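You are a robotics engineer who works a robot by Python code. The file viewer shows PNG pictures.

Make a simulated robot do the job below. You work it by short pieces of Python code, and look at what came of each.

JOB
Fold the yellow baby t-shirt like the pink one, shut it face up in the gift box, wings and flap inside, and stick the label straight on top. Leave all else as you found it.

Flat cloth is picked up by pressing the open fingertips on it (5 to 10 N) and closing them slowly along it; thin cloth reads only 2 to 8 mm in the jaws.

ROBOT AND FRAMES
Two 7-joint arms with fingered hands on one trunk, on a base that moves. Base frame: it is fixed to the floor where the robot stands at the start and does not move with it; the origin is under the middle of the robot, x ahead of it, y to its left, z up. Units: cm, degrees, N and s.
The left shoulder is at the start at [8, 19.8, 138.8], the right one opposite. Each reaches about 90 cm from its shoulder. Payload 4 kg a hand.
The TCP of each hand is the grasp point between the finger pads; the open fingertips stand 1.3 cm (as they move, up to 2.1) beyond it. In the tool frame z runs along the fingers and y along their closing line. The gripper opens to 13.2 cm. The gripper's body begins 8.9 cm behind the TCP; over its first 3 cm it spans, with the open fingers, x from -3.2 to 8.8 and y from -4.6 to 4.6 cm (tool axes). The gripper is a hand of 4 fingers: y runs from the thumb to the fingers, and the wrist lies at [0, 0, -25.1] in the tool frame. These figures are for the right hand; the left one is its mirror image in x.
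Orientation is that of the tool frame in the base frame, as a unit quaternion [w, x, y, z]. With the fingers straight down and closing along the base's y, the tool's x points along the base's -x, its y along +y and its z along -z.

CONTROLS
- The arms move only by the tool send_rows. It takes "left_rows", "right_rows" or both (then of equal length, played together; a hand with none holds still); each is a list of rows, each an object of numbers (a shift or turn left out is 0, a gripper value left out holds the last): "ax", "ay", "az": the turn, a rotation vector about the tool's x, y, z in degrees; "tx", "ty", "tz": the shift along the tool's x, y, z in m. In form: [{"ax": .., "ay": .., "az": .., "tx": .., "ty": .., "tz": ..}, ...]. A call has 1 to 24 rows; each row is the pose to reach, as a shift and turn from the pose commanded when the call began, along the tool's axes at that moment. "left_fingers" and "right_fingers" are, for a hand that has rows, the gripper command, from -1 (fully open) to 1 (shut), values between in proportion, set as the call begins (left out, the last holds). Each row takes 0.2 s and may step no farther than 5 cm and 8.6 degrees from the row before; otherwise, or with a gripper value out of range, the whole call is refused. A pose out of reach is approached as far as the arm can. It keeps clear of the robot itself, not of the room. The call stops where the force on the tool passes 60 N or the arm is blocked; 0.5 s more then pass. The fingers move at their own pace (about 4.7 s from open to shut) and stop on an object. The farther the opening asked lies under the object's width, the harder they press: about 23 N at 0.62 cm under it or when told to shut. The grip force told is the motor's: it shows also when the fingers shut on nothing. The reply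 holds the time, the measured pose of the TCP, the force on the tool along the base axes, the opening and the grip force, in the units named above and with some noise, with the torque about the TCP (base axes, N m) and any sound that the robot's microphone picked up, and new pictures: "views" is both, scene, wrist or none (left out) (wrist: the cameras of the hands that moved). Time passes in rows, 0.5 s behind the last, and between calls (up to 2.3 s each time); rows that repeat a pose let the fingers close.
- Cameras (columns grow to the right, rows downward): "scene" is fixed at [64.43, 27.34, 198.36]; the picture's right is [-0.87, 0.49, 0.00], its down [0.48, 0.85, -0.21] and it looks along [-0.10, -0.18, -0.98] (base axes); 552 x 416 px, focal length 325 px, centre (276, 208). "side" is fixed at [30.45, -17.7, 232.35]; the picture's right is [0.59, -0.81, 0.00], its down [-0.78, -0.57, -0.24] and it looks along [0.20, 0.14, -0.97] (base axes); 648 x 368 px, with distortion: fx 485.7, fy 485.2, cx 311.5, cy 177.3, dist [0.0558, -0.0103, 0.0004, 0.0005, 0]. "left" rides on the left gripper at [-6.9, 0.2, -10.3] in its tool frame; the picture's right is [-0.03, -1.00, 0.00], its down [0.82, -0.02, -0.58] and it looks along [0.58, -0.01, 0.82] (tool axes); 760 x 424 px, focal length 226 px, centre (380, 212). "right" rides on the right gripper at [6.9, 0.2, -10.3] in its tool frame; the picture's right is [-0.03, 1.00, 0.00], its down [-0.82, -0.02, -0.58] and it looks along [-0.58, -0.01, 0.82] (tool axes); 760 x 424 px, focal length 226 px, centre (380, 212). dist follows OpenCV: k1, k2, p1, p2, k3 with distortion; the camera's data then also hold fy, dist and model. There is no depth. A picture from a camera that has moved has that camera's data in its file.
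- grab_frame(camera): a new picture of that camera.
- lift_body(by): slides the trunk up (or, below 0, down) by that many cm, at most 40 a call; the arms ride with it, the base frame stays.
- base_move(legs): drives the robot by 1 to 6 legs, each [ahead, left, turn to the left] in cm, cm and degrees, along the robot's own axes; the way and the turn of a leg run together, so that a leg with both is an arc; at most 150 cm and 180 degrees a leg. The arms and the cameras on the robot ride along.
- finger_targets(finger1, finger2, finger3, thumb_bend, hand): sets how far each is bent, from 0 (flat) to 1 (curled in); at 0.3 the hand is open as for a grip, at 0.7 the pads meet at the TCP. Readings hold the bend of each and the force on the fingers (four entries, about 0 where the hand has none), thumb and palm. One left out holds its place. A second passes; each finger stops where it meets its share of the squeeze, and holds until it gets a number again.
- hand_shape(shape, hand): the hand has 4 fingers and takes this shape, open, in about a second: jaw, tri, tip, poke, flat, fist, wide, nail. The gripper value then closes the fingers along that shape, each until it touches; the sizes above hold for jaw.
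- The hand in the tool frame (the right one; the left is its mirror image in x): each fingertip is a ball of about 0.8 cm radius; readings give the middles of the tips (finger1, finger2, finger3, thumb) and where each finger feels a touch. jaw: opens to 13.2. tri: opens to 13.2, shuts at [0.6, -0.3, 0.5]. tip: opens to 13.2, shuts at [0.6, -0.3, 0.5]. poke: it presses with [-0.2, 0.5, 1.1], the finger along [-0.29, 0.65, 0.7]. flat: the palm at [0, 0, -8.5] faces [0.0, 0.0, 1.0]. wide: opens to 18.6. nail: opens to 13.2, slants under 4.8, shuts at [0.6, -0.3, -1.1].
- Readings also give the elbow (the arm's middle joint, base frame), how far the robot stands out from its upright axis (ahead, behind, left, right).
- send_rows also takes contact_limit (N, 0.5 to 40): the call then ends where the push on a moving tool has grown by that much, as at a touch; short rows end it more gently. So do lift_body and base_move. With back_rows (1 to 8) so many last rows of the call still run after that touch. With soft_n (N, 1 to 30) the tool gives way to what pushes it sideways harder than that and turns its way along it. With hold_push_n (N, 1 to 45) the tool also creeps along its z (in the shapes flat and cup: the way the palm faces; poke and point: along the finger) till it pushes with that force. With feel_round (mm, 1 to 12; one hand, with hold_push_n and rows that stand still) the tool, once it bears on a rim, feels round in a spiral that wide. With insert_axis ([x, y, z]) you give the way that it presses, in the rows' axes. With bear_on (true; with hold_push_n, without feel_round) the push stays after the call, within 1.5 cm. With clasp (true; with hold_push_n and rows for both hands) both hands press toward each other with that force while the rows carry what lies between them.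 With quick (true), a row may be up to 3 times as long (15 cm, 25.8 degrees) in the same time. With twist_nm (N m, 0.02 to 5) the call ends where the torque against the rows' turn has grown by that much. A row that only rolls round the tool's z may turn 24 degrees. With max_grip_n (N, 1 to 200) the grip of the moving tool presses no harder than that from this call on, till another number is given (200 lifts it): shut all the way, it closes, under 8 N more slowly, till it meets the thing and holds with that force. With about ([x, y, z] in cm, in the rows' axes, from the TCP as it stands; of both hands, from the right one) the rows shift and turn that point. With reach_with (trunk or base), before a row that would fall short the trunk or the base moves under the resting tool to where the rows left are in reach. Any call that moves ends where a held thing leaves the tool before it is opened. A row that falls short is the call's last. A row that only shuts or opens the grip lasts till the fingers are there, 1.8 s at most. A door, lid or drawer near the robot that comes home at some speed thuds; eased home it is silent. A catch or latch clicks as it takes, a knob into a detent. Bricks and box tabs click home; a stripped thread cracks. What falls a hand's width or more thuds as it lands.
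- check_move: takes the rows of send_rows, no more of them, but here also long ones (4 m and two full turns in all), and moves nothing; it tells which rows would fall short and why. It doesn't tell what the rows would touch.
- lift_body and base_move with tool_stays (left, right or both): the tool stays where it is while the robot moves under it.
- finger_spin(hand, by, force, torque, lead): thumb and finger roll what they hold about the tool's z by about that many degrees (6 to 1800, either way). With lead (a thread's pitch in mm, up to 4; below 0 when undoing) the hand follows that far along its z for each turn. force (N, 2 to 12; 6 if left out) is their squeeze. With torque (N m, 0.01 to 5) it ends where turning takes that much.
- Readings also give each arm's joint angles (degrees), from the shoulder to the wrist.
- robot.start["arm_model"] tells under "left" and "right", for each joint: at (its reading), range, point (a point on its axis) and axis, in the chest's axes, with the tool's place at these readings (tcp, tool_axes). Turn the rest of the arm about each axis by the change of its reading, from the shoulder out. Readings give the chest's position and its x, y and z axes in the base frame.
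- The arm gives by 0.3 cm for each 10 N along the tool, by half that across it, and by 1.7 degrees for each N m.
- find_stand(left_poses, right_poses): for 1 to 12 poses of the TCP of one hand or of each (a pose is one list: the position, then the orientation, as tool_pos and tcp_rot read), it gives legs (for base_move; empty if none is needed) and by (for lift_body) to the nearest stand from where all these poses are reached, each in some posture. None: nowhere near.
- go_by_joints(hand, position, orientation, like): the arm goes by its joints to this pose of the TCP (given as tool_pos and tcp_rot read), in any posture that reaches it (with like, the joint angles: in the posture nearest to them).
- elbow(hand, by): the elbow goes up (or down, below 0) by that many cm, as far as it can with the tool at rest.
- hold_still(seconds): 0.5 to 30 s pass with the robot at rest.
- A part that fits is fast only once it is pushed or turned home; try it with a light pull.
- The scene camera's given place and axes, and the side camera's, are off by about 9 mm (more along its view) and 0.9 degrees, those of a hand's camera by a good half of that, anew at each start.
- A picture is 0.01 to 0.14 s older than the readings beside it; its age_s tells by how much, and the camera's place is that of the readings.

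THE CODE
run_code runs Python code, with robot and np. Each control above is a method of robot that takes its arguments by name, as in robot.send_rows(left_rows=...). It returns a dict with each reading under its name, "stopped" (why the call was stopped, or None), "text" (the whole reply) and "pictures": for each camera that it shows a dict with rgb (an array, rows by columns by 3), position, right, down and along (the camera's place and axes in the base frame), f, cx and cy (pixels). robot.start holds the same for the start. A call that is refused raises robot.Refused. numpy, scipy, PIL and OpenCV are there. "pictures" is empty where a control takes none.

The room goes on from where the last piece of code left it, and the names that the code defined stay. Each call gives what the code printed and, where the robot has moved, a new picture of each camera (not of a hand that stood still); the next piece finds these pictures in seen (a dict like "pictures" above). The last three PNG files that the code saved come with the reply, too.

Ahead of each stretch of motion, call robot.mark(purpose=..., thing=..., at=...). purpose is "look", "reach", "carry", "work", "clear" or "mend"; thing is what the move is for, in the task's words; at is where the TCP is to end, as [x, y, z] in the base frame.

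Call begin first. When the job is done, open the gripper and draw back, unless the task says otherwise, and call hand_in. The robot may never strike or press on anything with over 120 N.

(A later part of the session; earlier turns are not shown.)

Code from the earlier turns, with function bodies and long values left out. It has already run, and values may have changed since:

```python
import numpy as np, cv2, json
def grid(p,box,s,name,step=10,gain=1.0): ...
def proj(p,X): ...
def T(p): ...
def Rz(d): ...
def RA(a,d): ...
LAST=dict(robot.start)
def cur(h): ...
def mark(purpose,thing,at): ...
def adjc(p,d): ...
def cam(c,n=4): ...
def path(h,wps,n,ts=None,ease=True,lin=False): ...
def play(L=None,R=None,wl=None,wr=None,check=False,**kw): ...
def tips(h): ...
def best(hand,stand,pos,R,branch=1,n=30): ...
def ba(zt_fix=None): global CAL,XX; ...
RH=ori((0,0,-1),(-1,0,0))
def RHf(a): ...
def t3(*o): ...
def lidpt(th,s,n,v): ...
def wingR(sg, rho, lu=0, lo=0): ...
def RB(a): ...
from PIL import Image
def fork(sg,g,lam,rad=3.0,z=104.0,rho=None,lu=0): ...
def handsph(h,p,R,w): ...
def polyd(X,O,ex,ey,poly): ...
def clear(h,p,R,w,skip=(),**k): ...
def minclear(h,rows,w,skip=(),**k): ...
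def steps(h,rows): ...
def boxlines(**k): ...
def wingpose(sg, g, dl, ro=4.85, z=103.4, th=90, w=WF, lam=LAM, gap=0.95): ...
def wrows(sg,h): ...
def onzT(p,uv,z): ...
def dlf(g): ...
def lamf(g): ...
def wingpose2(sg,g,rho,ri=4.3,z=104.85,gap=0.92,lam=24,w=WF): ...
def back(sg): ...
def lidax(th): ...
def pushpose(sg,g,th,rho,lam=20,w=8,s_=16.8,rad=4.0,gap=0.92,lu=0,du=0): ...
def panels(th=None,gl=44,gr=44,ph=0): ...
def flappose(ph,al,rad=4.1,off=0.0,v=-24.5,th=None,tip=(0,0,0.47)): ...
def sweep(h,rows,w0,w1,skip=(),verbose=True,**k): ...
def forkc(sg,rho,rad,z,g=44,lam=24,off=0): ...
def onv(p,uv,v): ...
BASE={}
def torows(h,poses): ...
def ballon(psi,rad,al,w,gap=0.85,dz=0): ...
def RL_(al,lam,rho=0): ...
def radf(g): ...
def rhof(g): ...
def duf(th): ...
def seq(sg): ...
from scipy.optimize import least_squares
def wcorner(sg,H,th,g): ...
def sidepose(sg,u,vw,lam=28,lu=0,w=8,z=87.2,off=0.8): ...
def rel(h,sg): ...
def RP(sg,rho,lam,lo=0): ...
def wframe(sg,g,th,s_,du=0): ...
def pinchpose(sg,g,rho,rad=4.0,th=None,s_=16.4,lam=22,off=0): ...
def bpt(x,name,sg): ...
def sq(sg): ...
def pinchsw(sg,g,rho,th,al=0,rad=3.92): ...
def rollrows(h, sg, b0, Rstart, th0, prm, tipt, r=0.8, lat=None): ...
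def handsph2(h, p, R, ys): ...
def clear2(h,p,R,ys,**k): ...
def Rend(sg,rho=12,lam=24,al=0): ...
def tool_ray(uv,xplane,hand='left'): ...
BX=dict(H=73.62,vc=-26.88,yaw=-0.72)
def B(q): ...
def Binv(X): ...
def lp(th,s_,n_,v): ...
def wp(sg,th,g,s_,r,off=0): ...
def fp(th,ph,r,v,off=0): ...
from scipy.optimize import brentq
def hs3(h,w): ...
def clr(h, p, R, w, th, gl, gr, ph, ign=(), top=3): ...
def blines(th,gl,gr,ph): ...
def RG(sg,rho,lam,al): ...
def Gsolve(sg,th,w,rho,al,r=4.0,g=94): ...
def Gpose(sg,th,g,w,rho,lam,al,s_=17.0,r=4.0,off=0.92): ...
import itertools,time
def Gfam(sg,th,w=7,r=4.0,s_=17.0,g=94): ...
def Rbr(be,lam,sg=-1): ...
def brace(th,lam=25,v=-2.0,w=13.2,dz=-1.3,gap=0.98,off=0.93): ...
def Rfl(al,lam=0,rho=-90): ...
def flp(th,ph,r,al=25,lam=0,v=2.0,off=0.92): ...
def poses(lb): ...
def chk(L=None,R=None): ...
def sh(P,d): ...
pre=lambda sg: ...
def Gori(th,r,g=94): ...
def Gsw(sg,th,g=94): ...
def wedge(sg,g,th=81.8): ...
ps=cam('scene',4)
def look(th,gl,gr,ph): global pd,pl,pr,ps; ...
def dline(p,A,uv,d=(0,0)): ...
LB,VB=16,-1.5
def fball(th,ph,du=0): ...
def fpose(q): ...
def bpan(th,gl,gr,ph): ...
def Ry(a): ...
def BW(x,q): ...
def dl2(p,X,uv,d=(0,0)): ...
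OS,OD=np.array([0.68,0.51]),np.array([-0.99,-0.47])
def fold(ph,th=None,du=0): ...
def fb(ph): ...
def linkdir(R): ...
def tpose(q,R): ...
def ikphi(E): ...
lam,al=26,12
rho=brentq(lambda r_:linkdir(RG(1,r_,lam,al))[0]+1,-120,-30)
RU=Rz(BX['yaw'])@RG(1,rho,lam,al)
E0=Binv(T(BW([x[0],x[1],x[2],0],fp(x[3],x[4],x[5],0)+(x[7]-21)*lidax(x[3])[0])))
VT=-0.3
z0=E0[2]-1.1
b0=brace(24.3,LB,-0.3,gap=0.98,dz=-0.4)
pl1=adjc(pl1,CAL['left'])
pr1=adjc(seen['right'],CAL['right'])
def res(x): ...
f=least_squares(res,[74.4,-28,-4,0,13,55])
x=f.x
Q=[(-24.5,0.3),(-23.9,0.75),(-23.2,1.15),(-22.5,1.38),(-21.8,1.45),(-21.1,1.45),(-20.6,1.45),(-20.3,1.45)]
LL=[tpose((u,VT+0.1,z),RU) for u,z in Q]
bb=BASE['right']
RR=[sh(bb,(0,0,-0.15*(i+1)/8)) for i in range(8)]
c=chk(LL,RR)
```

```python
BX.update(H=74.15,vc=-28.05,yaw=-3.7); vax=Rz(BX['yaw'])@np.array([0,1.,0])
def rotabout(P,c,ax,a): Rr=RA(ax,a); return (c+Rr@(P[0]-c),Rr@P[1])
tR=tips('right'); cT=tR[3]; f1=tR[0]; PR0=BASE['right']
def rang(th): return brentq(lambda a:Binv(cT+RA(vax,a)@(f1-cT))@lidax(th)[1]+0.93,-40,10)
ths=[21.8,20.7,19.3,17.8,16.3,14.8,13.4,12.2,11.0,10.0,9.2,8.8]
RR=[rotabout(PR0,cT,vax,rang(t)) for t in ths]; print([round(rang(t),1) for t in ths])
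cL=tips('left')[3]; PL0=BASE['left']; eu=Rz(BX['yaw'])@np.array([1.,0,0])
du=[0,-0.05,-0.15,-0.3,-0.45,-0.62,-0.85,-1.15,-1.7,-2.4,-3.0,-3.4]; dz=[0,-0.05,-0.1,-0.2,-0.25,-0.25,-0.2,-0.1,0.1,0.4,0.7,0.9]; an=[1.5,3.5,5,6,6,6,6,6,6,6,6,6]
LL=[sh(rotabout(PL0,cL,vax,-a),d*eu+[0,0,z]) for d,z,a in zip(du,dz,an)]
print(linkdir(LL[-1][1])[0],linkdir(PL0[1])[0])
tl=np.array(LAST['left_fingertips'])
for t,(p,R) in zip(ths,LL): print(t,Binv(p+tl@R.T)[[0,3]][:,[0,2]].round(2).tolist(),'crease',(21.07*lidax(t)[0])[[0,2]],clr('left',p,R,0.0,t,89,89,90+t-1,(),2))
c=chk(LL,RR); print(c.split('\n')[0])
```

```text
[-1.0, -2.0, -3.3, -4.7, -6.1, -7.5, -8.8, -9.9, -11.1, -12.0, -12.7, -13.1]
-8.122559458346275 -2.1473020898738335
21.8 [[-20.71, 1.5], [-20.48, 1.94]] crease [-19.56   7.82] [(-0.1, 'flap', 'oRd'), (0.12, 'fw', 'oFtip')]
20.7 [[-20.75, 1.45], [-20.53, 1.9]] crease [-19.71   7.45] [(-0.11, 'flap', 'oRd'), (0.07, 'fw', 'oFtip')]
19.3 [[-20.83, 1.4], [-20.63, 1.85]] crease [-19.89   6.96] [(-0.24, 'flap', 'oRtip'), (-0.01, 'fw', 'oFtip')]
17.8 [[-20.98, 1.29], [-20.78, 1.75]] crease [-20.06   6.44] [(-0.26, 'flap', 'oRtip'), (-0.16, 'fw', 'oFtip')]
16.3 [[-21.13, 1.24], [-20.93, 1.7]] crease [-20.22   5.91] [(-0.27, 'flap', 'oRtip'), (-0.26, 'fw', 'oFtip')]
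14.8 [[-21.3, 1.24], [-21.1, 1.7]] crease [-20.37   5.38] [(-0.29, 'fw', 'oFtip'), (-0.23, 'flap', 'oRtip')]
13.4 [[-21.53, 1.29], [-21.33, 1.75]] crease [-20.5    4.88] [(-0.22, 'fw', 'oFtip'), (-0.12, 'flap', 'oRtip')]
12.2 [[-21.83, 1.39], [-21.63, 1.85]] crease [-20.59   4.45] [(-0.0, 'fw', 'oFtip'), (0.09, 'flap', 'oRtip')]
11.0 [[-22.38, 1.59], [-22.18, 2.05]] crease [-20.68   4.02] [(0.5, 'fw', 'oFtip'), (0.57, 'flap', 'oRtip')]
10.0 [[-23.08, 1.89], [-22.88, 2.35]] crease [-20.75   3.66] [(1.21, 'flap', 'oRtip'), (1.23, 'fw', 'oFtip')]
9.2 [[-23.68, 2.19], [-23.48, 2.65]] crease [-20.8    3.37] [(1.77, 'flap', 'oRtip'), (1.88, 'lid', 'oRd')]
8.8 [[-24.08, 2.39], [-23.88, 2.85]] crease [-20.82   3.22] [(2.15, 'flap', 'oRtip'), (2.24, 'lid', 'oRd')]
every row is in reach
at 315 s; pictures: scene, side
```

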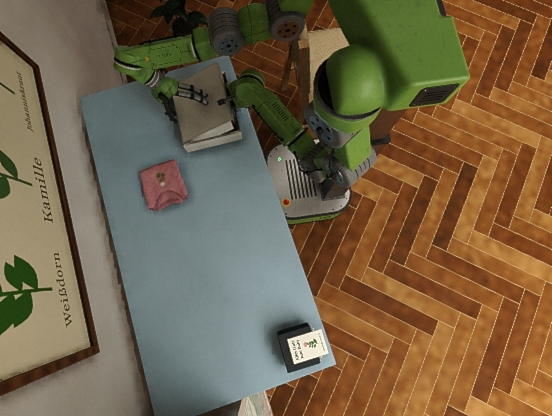

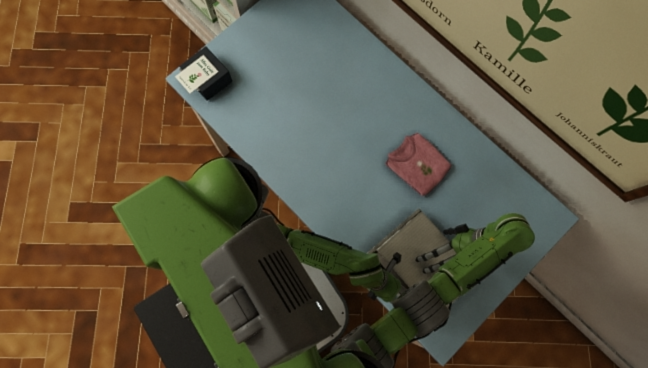

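```python
dz=[0,0,0,0,0,0,0.03,0.1,0.25,0.5,0.75,0.9]
LL=[sh(rotabout(PL0,cL,vax,-a),d*eu+[0,0,z]) for d,z,a in zip(du,dz,an)]
mark('work','lid and front flap of the gift box',RR[-1][0])
r=play(LL,RR,contact_limit=15); print(LAST['left_touch'],LAST['right_touch'])
if r['stopped'] is None: BASE['left']=LL[-1]; BASE['right']=RR[-1]
else: BASE.clear()
look(9,89,89,94); grid(ps,(160,45,260,160),8,'c.png',10,1.5)
```

```text
t 318.2 stopped None
left pos [ 48.48 -26.26  90.54] z [ 0.25 -0.45 -0.86] y [-0.06  0.88 -0.48] F [ 0.24 -1.89  0.8 ] w 0.75 gf 6.0 ff [0.0, 0.1, 0.0, 0.0, 0.1, 0.0] q [-65 -29  38  98 146  91 -35]
right pos [ 68.09 -26.34  90.5 ] z [-0.23  0.28 -0.93] y [-0.96  0.06  0.26] F [ 1.66 -0.21  4.2 ] w 13.15 gf 0.2 ff [3.6, 0.0, 0.1, 0.0, 0.1, 0.0] q [ -2   0  55  40 137 146 -58]
[None, None, None, [-2.63, -2.39, -1.36]] [[2.09, 7.56, 1.11], None, None, None]
left [[-24.0, 0.75, 1.92], [-27.37, 0.04, 1.13], [-27.26, -0.94, 1.63], [-23.75, -0.54, 2.53]]
right [[-13.55, -0.41, 2.97], [-13.35, 3.17, 3.99], [0.95, 3.22, 0.16], [0.75, -0.28, -1.05]]
at 322 s; pictures: scene, right, left, side, a.png, b.png, c.png
```

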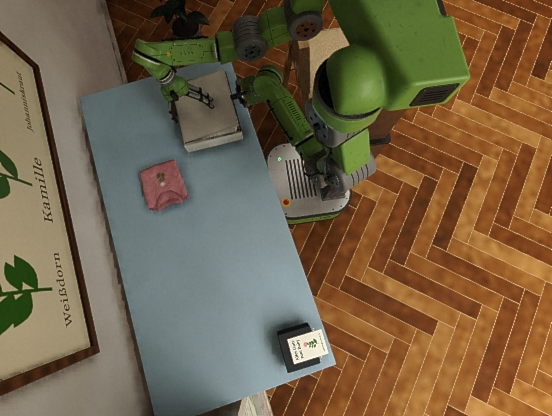

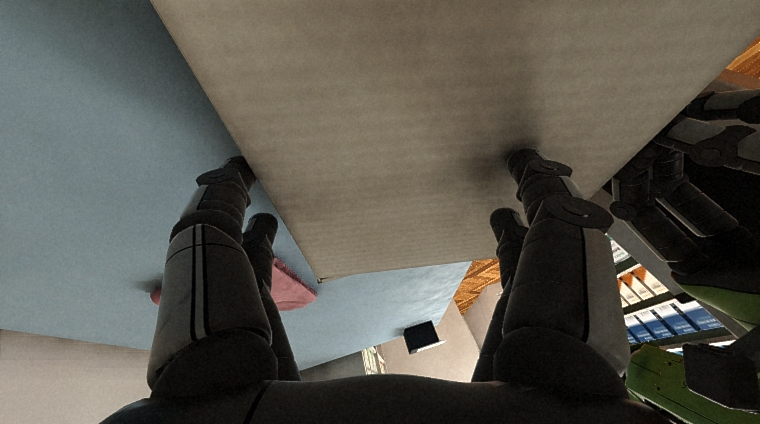

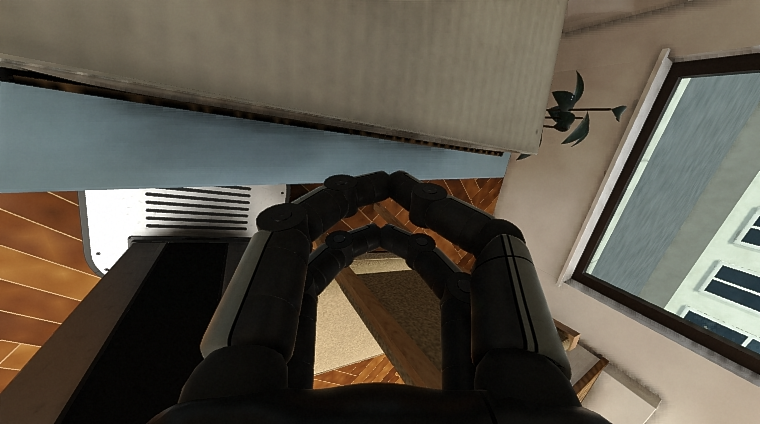

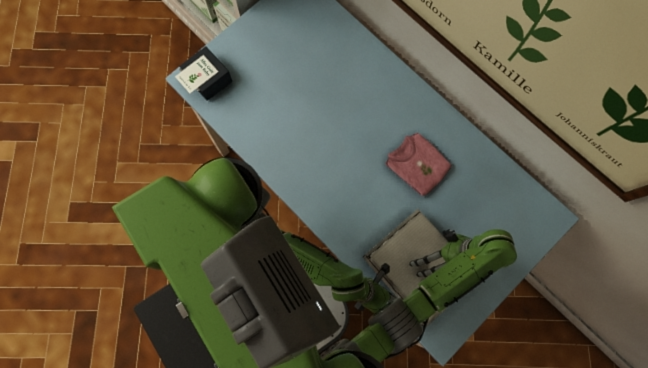

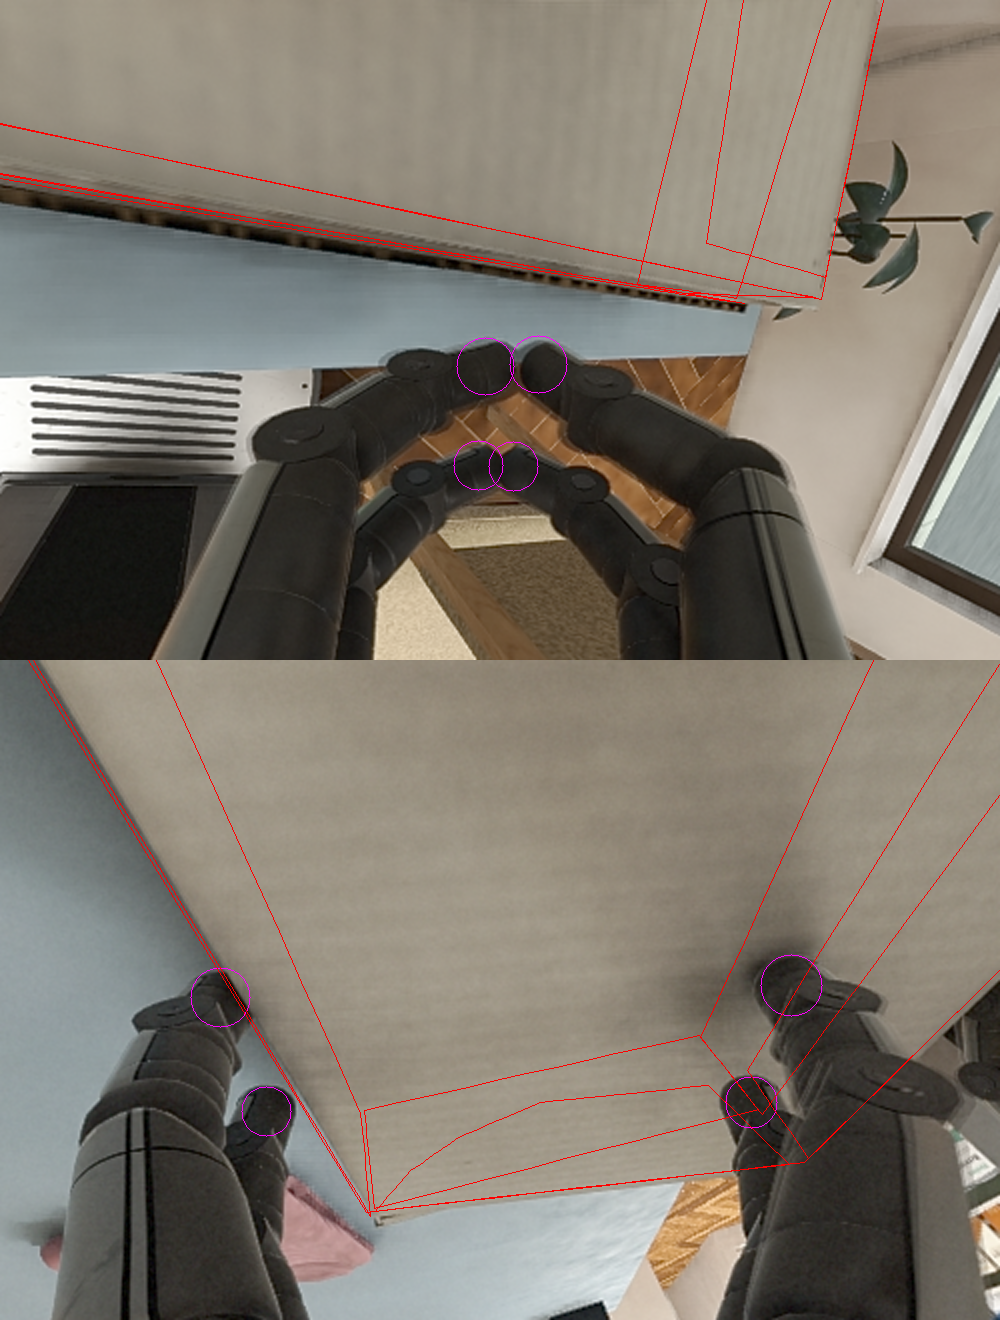

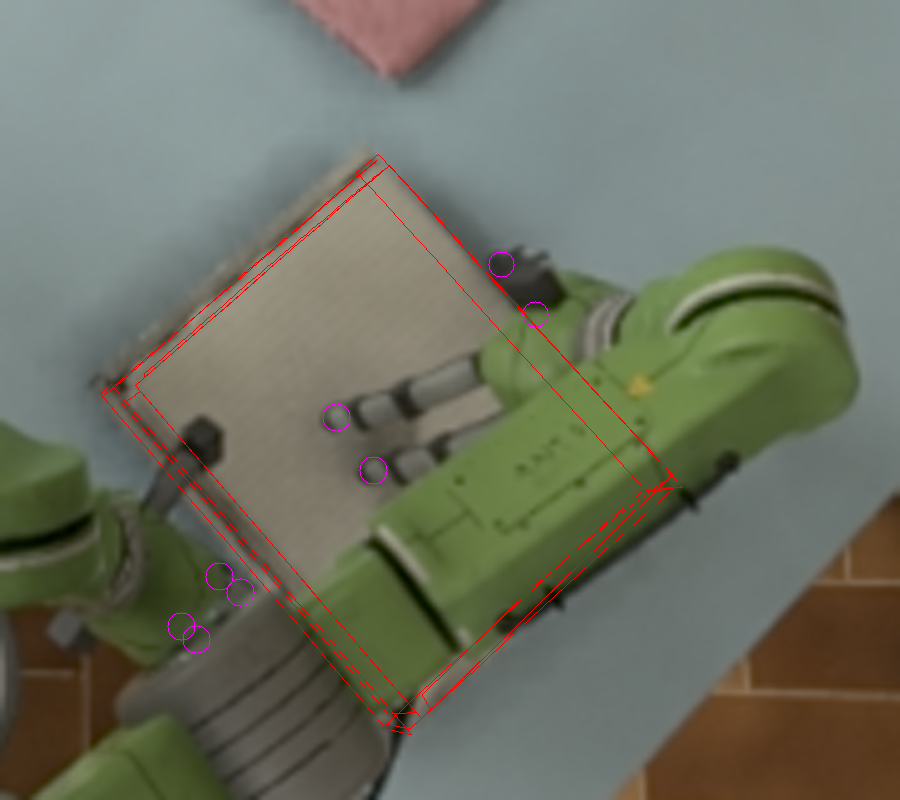

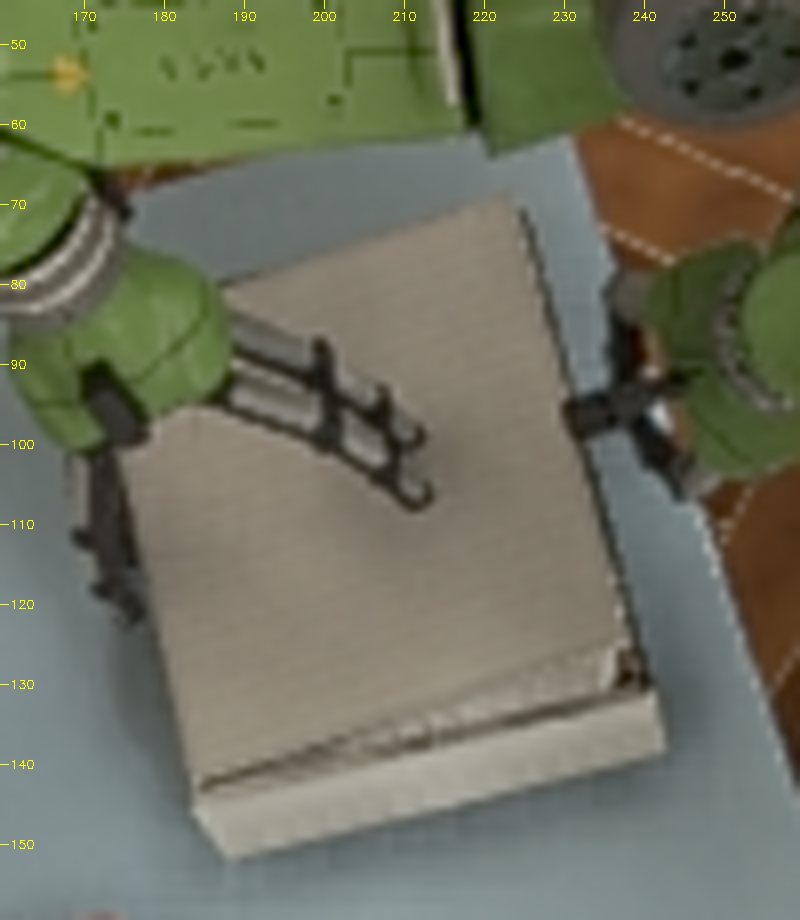

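```python
ths=[7.6,6.0,4.4,2.9,1.6,0.6,-0.2,-0.8]
RR=[rotabout(PR0,cT,vax,rang(t)) for t in ths]
LL=[sh(BASE['left'],(-1.5*k,0.5*k,1.5*k)) for k in np.linspace(0.15,1,8)]
c=chk(LL,RR); print(c.split('\n')[0])
if 'short' not in c:
    mark('work','lid of the gift box',RR[-1][0])
    r=play(LL,RR,wl=3.0,contact_limit=9); print(LAST['right_touch'])
    if r['stopped'] is None: BASE['left']=LL[-1]; BASE['right']=RR[-1]
    else: BASE.clear()
    look(0,89,89,90); grid(ps,(160,45,260,160),8,'c.png',10,1.5)
```

```text
every row is in reach
t 326.8 stopped None
left pos [ 46.97 -25.73  92.1 ] z [ 0.25 -0.45 -0.86] y [-0.06  0.88 -0.48] F [ 0.2  -1.69  2.2 ] w 3.1 gf 0.0 ff [0.0, 0.1, 0.1, 0.0, 0.1, 0.0] q [-67 -30  38 101 143  95 -35]
right pos [ 67.79 -26.32  89.44] z [-0.09  0.28 -0.96] y [-0.99  0.06  0.11] F [ 0.99 -0.43  4.9 ] w 13.18 gf 0.2 ff [5.2, 0.0, 0.0, 0.0, 0.1, 0.0] q [ -1  -9  56  52 145 135 -52]
[[2.13, 7.46, 1.03], None, None, None]
left [[-25.66, 2.72, 2.46], [-29.03, 1.88, 1.73], [-28.6, -2.07, 3.91], [-25.05, -1.22, 4.66]]
right [[-13.9, -0.31, 0.64], [-13.87, 3.18, 1.81], [0.86, 3.2, 0.2], [0.83, -0.3, -1.02]]
at 327 s; pictures: scene, right, left, side, a.png, b.png, c.png
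```

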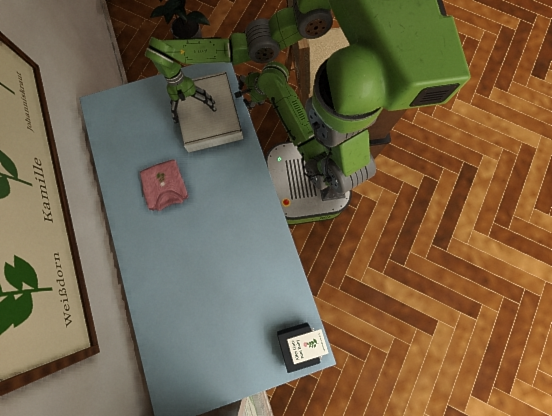

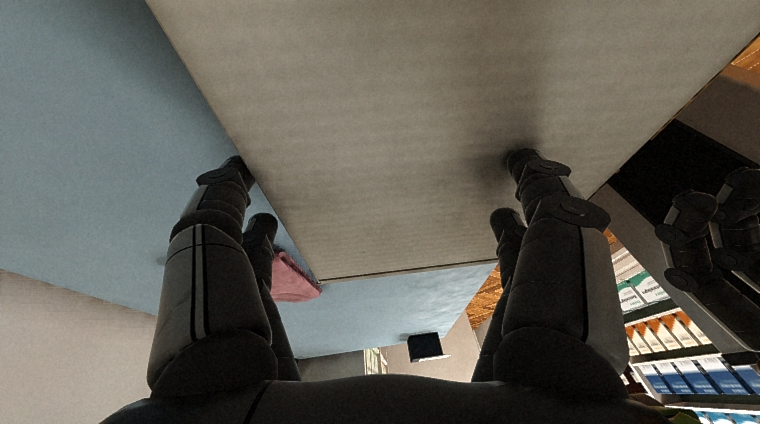

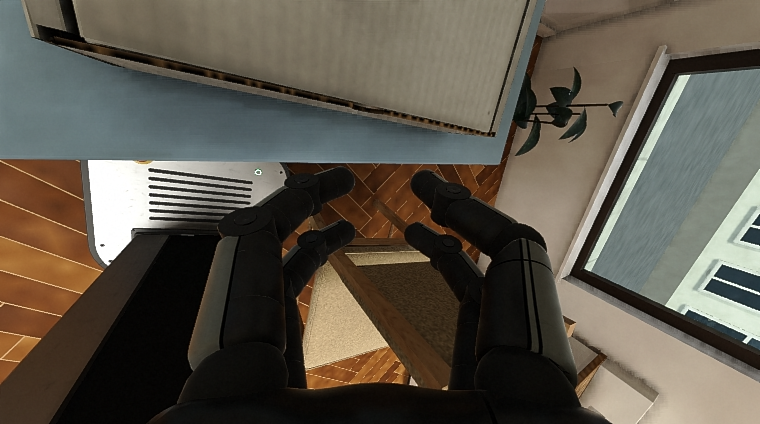

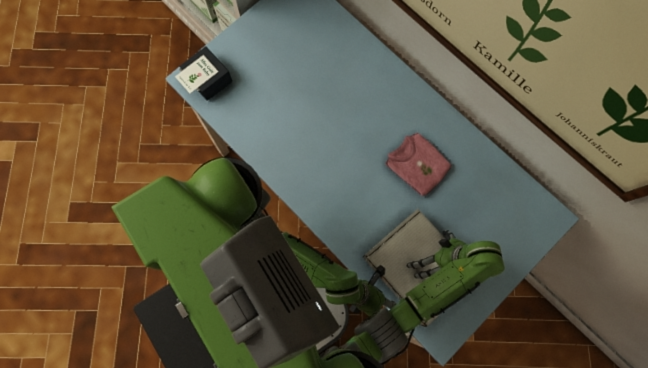

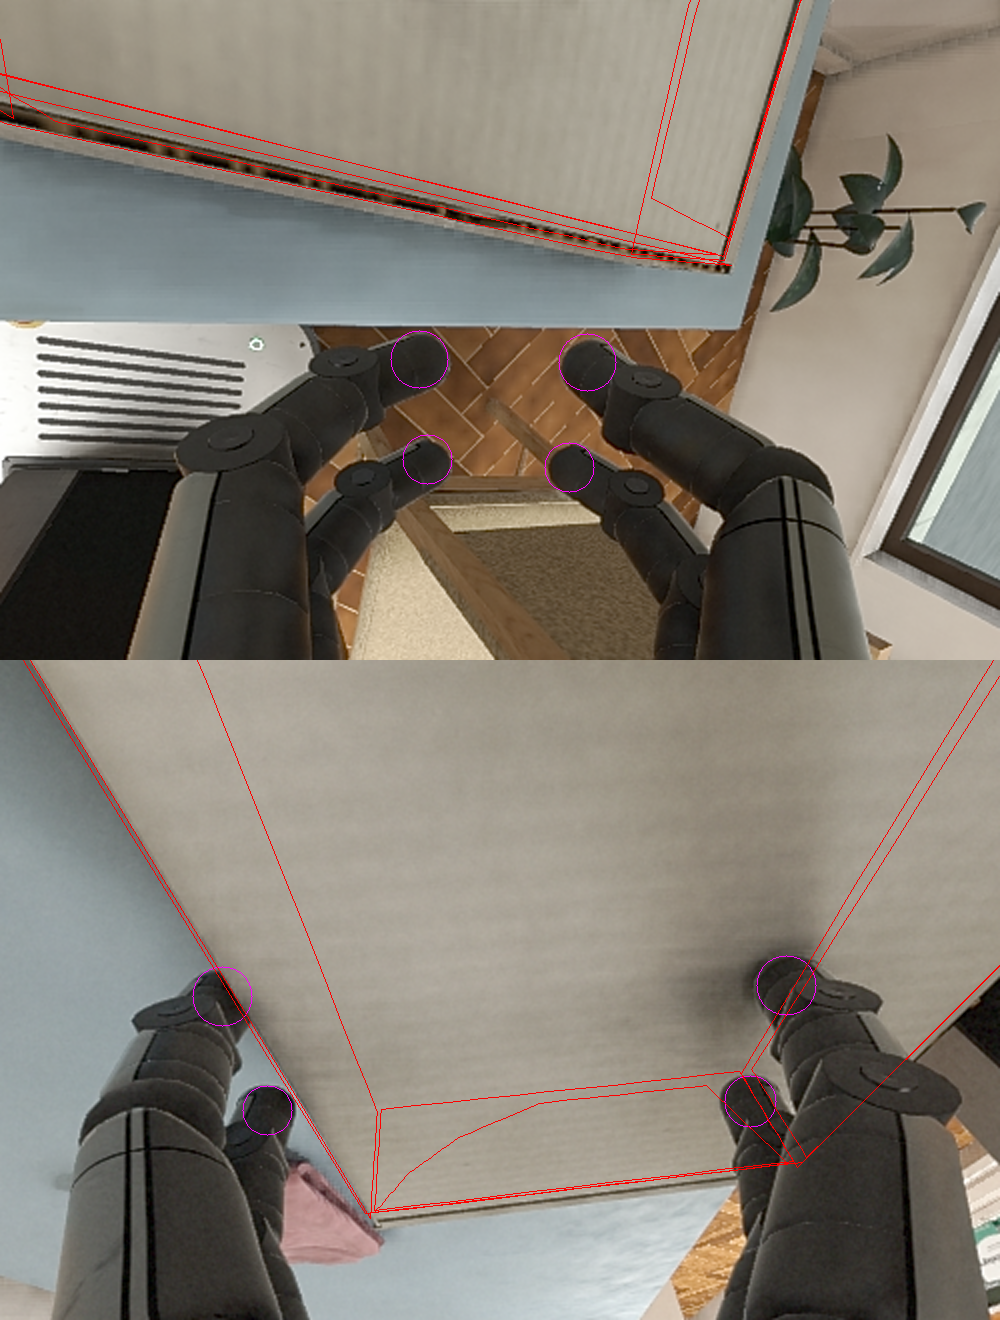

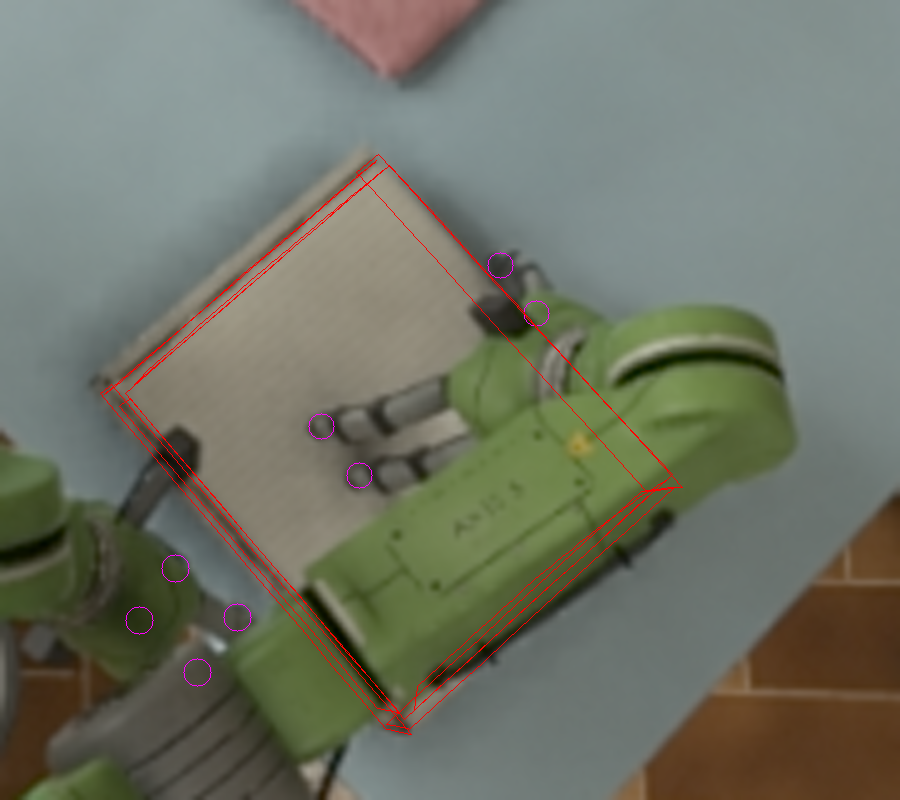

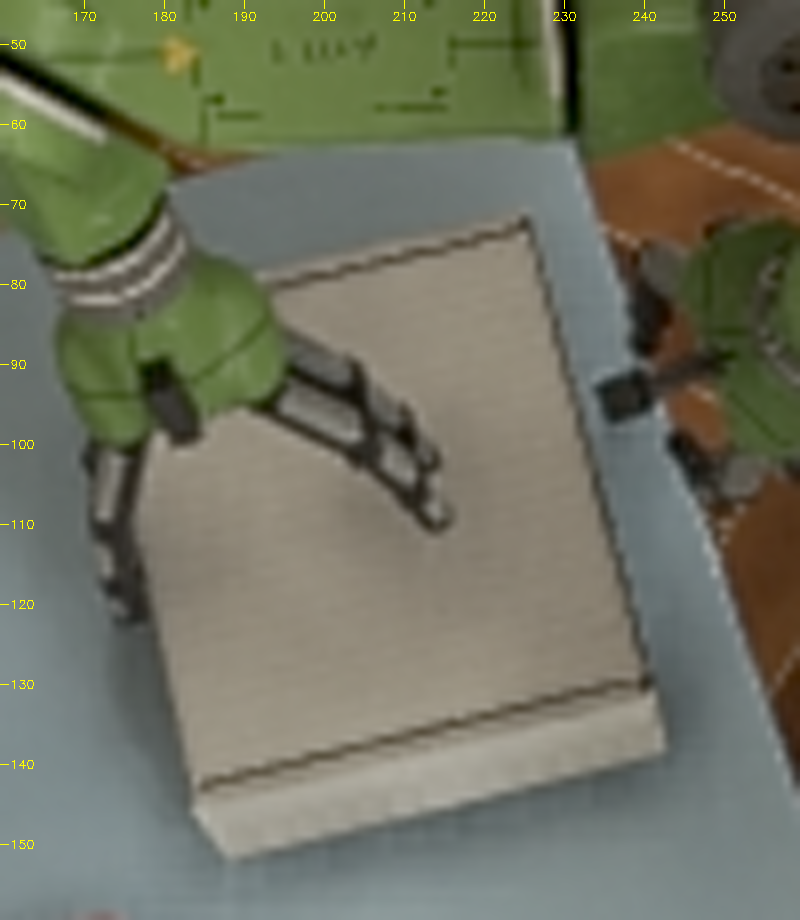

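```python
pd=cam('side',8); ps=cam('scene',8); pr=cam('right',8)
grid(pd,(160,35,245,110),10,'a.png',10,1.3); grid(ps,(265,310,345,385),10,'b.png',10,1.2); grid(pr,(395,320,455,372),14,'c.png',10,1.5)
```

```text
at 327 s; pictures: a.png, b.png, c.png
```

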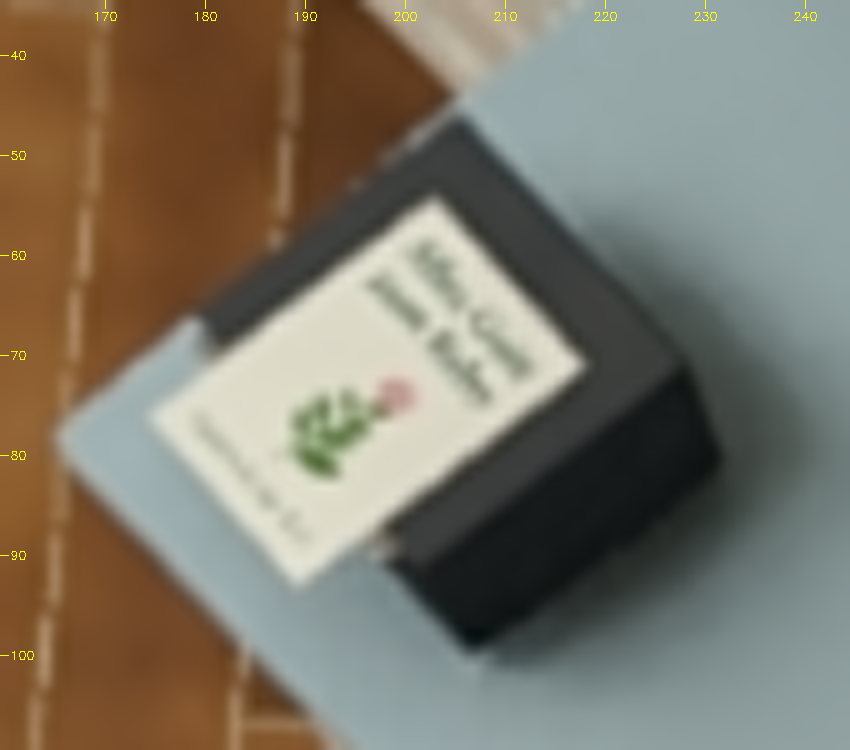

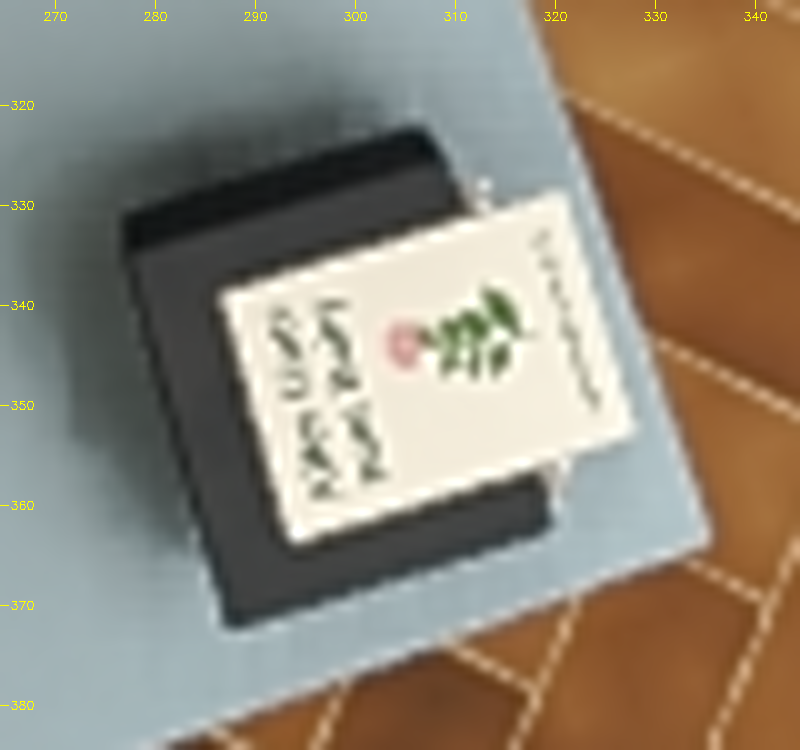

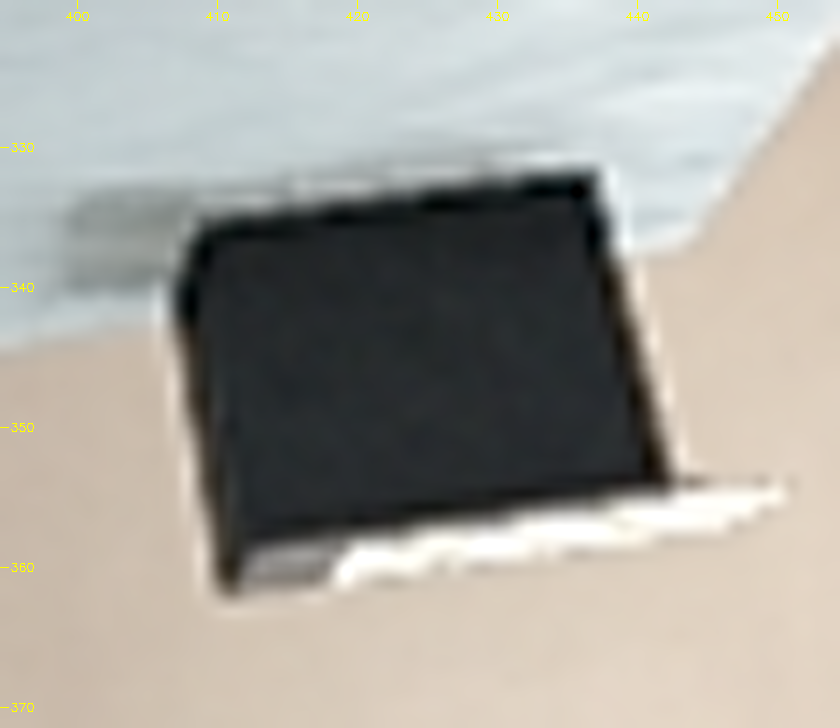

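```python
cs={'TL':((203,53.5),(293.5,364.5)),'TR':((218.5,71),(286,338.5)),'BR':((189.5,93.5),(320.5,328.3)),'BL':((173.8,76),(328.3,353))}
LC={k:t3((pd,np.array(a)+0.5),(ps,np.array(b)+0.5)) for k,(a,b) in cs.items()}; print(LC)
def RL(yaw,e,up=-1):
    R=np.stack([[0,up,0],[0,0,up],[1,0,0.]],1); return Rz(yaw)@Ry(e)@R
def Lposes(up): return [(np.array([43,64.,89.5]),RL(2,0,up)),(np.array([50.3,64.1,89.5]),RL(2,0,up)),(np.array([50,62.,98]),RL(2,0,up)),(B((-15,0,3.6)),RL(-3.7,19,up)),(B((-24,0,4.5)),RL(-3.7,19,up))]
RPs=[(B((-2.0,0,1.5)),Rz(-3.7)@RH),(B((-10.5,0,1.5)),Rz(-3.7)@RH)]
print(RL(0,19)[:,2],np.linalg.det(RL(0,0)))
for up in(-1,1):
    out=[]
    for u,v,hd,z in itertools.product((-4,1,6,11),(-5,3,11),(-20,-10,0,10),(117,127,137)):
        m=[]
        for p,R in Lposes(up):
            b_=best('left',(u,v,hd,z),p,R,branch=1,n=14); m.append(-99 if b_ is None else b_[0])
        for p,R in RPs:
            b_=best('right',(u,v,hd,z),p,R,n=14); m.append(-99 if b_ is None else b_[0])
        out.append((min(m),u,v,hd,z,m))
    print(up)
    for o in sorted(out,key=lambda x:-x[0])[:8]: print(o)
```

```text
{'TL': (array([61.34, 67.67, 89.75]), [np.float64(0.2), np.float64(0.2)]), 'TR': (array([61.01, 59.68, 89.66]), [np.float64(0.1), np.float64(0.1)]), 'BR': (array([49.43, 60.41, 89.07]), [np.float64(0.1), np.float64(0.1)]), 'BL': (array([49.67, 68.09, 89.55]), [np.float64(0.2), np.float64(0.2)])}
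[ 0.95  0.   -0.33] 1.0
-1
(27, 1, 3, 10, 127, [45, 47, 51, 27, 30, 28, 27])
(26, 1, -5, 10, 127, [36, 28, 47, 43, 34, 30, 26])
(23, 6, 3, 0, 127, [23, 33, 33, 41, 32, 31, 24])
(22, 6, -5, 0, 127, [22, 30, 30, 45, 35, 31, 28])
(22, 6, 3, 10, 127, [38, 47, 48, 34, 25, 31, 22])
(19, 1, -5, 0, 127, [28, 28, 36, 50, 41, 19, 29])
(19, 6, -5, 10, 127, [36, 32, 45, 38, 29, 27, 19])
(19, 6, 3, 0, 137, [23, 23, 33, 19, 32, 19, 32])
1
(27, 1, 3, 10, 127, [45, 47, 51, 27, 30, 28, 27])
(26, 1, -5, 10, 127, [36, 28, 47, 43, 34, 30, 26])
(23, 6, 3, 0, 127, [23, 33, 33, 41, 32, 31, 24])
(22, 6, -5, 0, 127, [22, 30, 30, 43, 35, 31, 28])
(22, 6, 3, 10, 127, [38, 47, 48, 34, 25, 31, 22])
(19, 1, -5, 0, 127, [28, 28, 36, 43, 41, 19, 29])
(19, 6, -5, 10, 127, [36, 32, 45, 38, 29, 27, 19])
(19, 6, 3, 0, 137, [23, 28, 33, 19, 32, 19, 32])
at 327 s; pictures: none, as the robot has not moved
```

```python
pl=cam('left',4)
grid(ps,(230,0,420,150),5,'a.png',10,1.4); grid(pl,(260,160,660,424),2.5,'b.png',20,1.4) if 0 else grid(pl,(260,160,660,424),3,'b.png',20,1.4)
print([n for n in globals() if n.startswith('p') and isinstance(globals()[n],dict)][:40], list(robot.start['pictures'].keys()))
up(robot.start['pictures']['scene'],(200,0,460,220),4,'c.png')
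```

```text
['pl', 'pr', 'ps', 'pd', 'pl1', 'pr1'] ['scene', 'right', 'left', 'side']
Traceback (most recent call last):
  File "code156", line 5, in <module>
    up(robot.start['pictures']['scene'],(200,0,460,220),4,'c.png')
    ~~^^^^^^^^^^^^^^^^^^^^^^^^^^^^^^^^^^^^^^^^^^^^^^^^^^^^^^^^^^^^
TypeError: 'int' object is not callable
at 327 s; pictures: a.png, b.png
```

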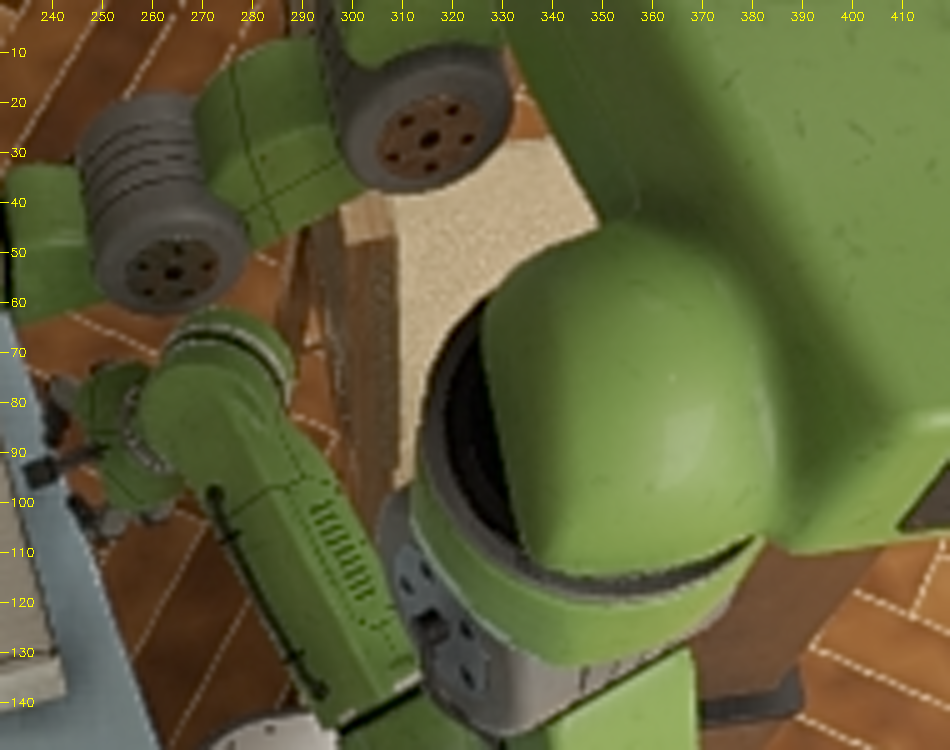

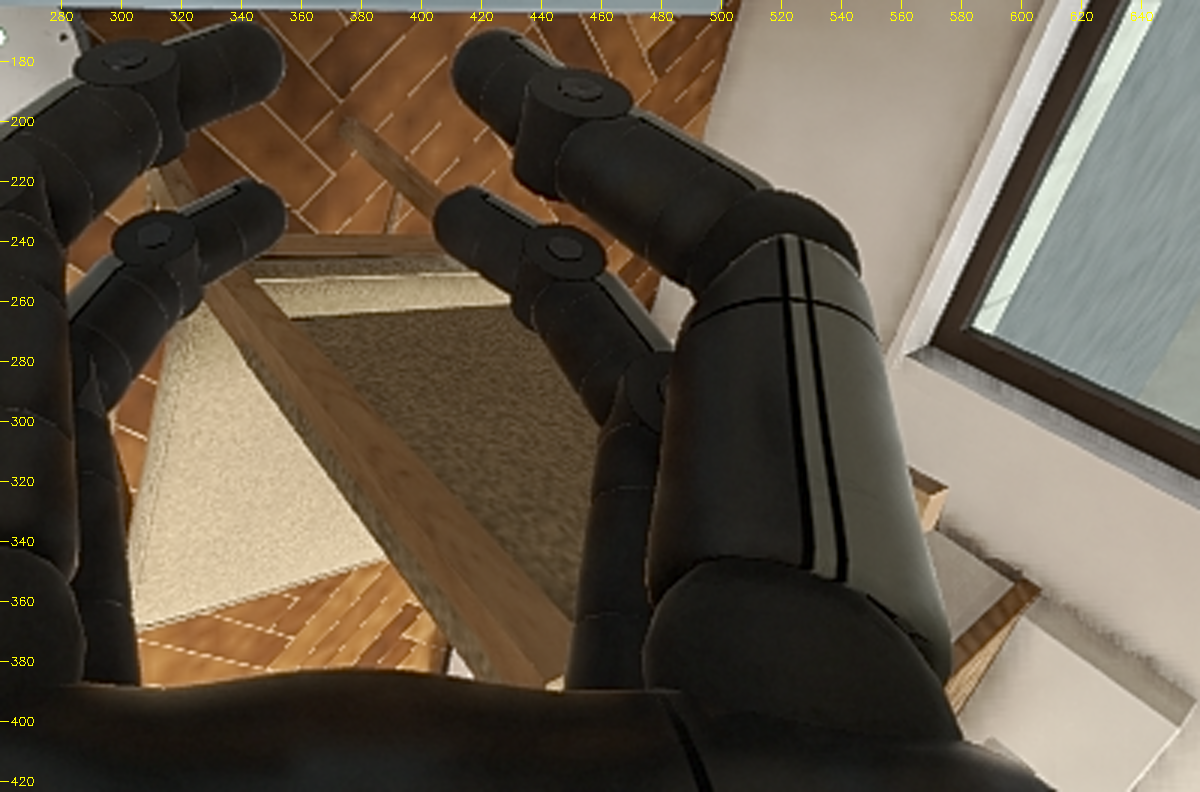

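```python
def upz(p,box=None,s=3,name='a.png'):
    im=p['rgb'] if isinstance(p,dict) else p
    if box: im=im[box[1]:box[3],box[0]:box[2]]
    Image.fromarray(cv2.resize(np.ascontiguousarray(im),None,fx=s,fy=s,interpolation=cv2.INTER_CUBIC)).save(name)
print([onzT(ps,(303,44),z) for z in(75,80,85,90,95,100)])
p0s=adjc(robot.start['pictures']['scene'],CAL['scene']); p0d=adjc(robot.start['pictures']['side'],CAL['side'])
upz(p0s,(200,0,460,220),4,'a.png'); upz(p0d,None,2,'b.png')
st=(3,-1,6,128)
for p,R in Lposes(-1): print(best('left',st,p,R))
for p,R in RPs: print(best('right',st,p,R))
```

```text
[array([ 15.07, -50.17,  75.  ]), array([ 16.8 , -46.58,  80.  ]), array([ 18.52, -42.99,  85.  ]), array([ 20.24, -39.4 ,  90.  ]), array([ 21.97, -35.81,  95.  ]), array([ 23.69, -32.22, 100.  ])]
(35, array([  72,   15,   12,   53, -115,   91, -128]), array([12., 34., 98.]), array([18., 63., 89.]))
(39, array([  63,   19,   16,   41, -107,   81, -128]), array([ 15.,  36., 100.]), array([25., 63., 89.]))
(44, array([  63,    9,   20,   67, -115,   79, -106]), array([14., 32., 98.]), array([25., 61., 98.]))
(42, array([-65,  27,  16,  48,  95,  68,  57]), array([ 20.,   1., 103.]), array([ 35., -26., 100.]))
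(33, array([-74,  21,   7,  72,  91,  83,  47]), array([15.,  4., 99.]), array([ 26., -25., 101.]))
(31, array([ 14,  51,   7,  45, 133, 129, -51]), array([ 42., -24., 112.]), array([ 72., -28., 115.]))
(28, array([ 14,  13,  62,  30, 131, 133, -54]), array([ 34., -23., 111.]), array([ 64., -27., 115.]))
at 327 s; pictures: a.png, b.png
```

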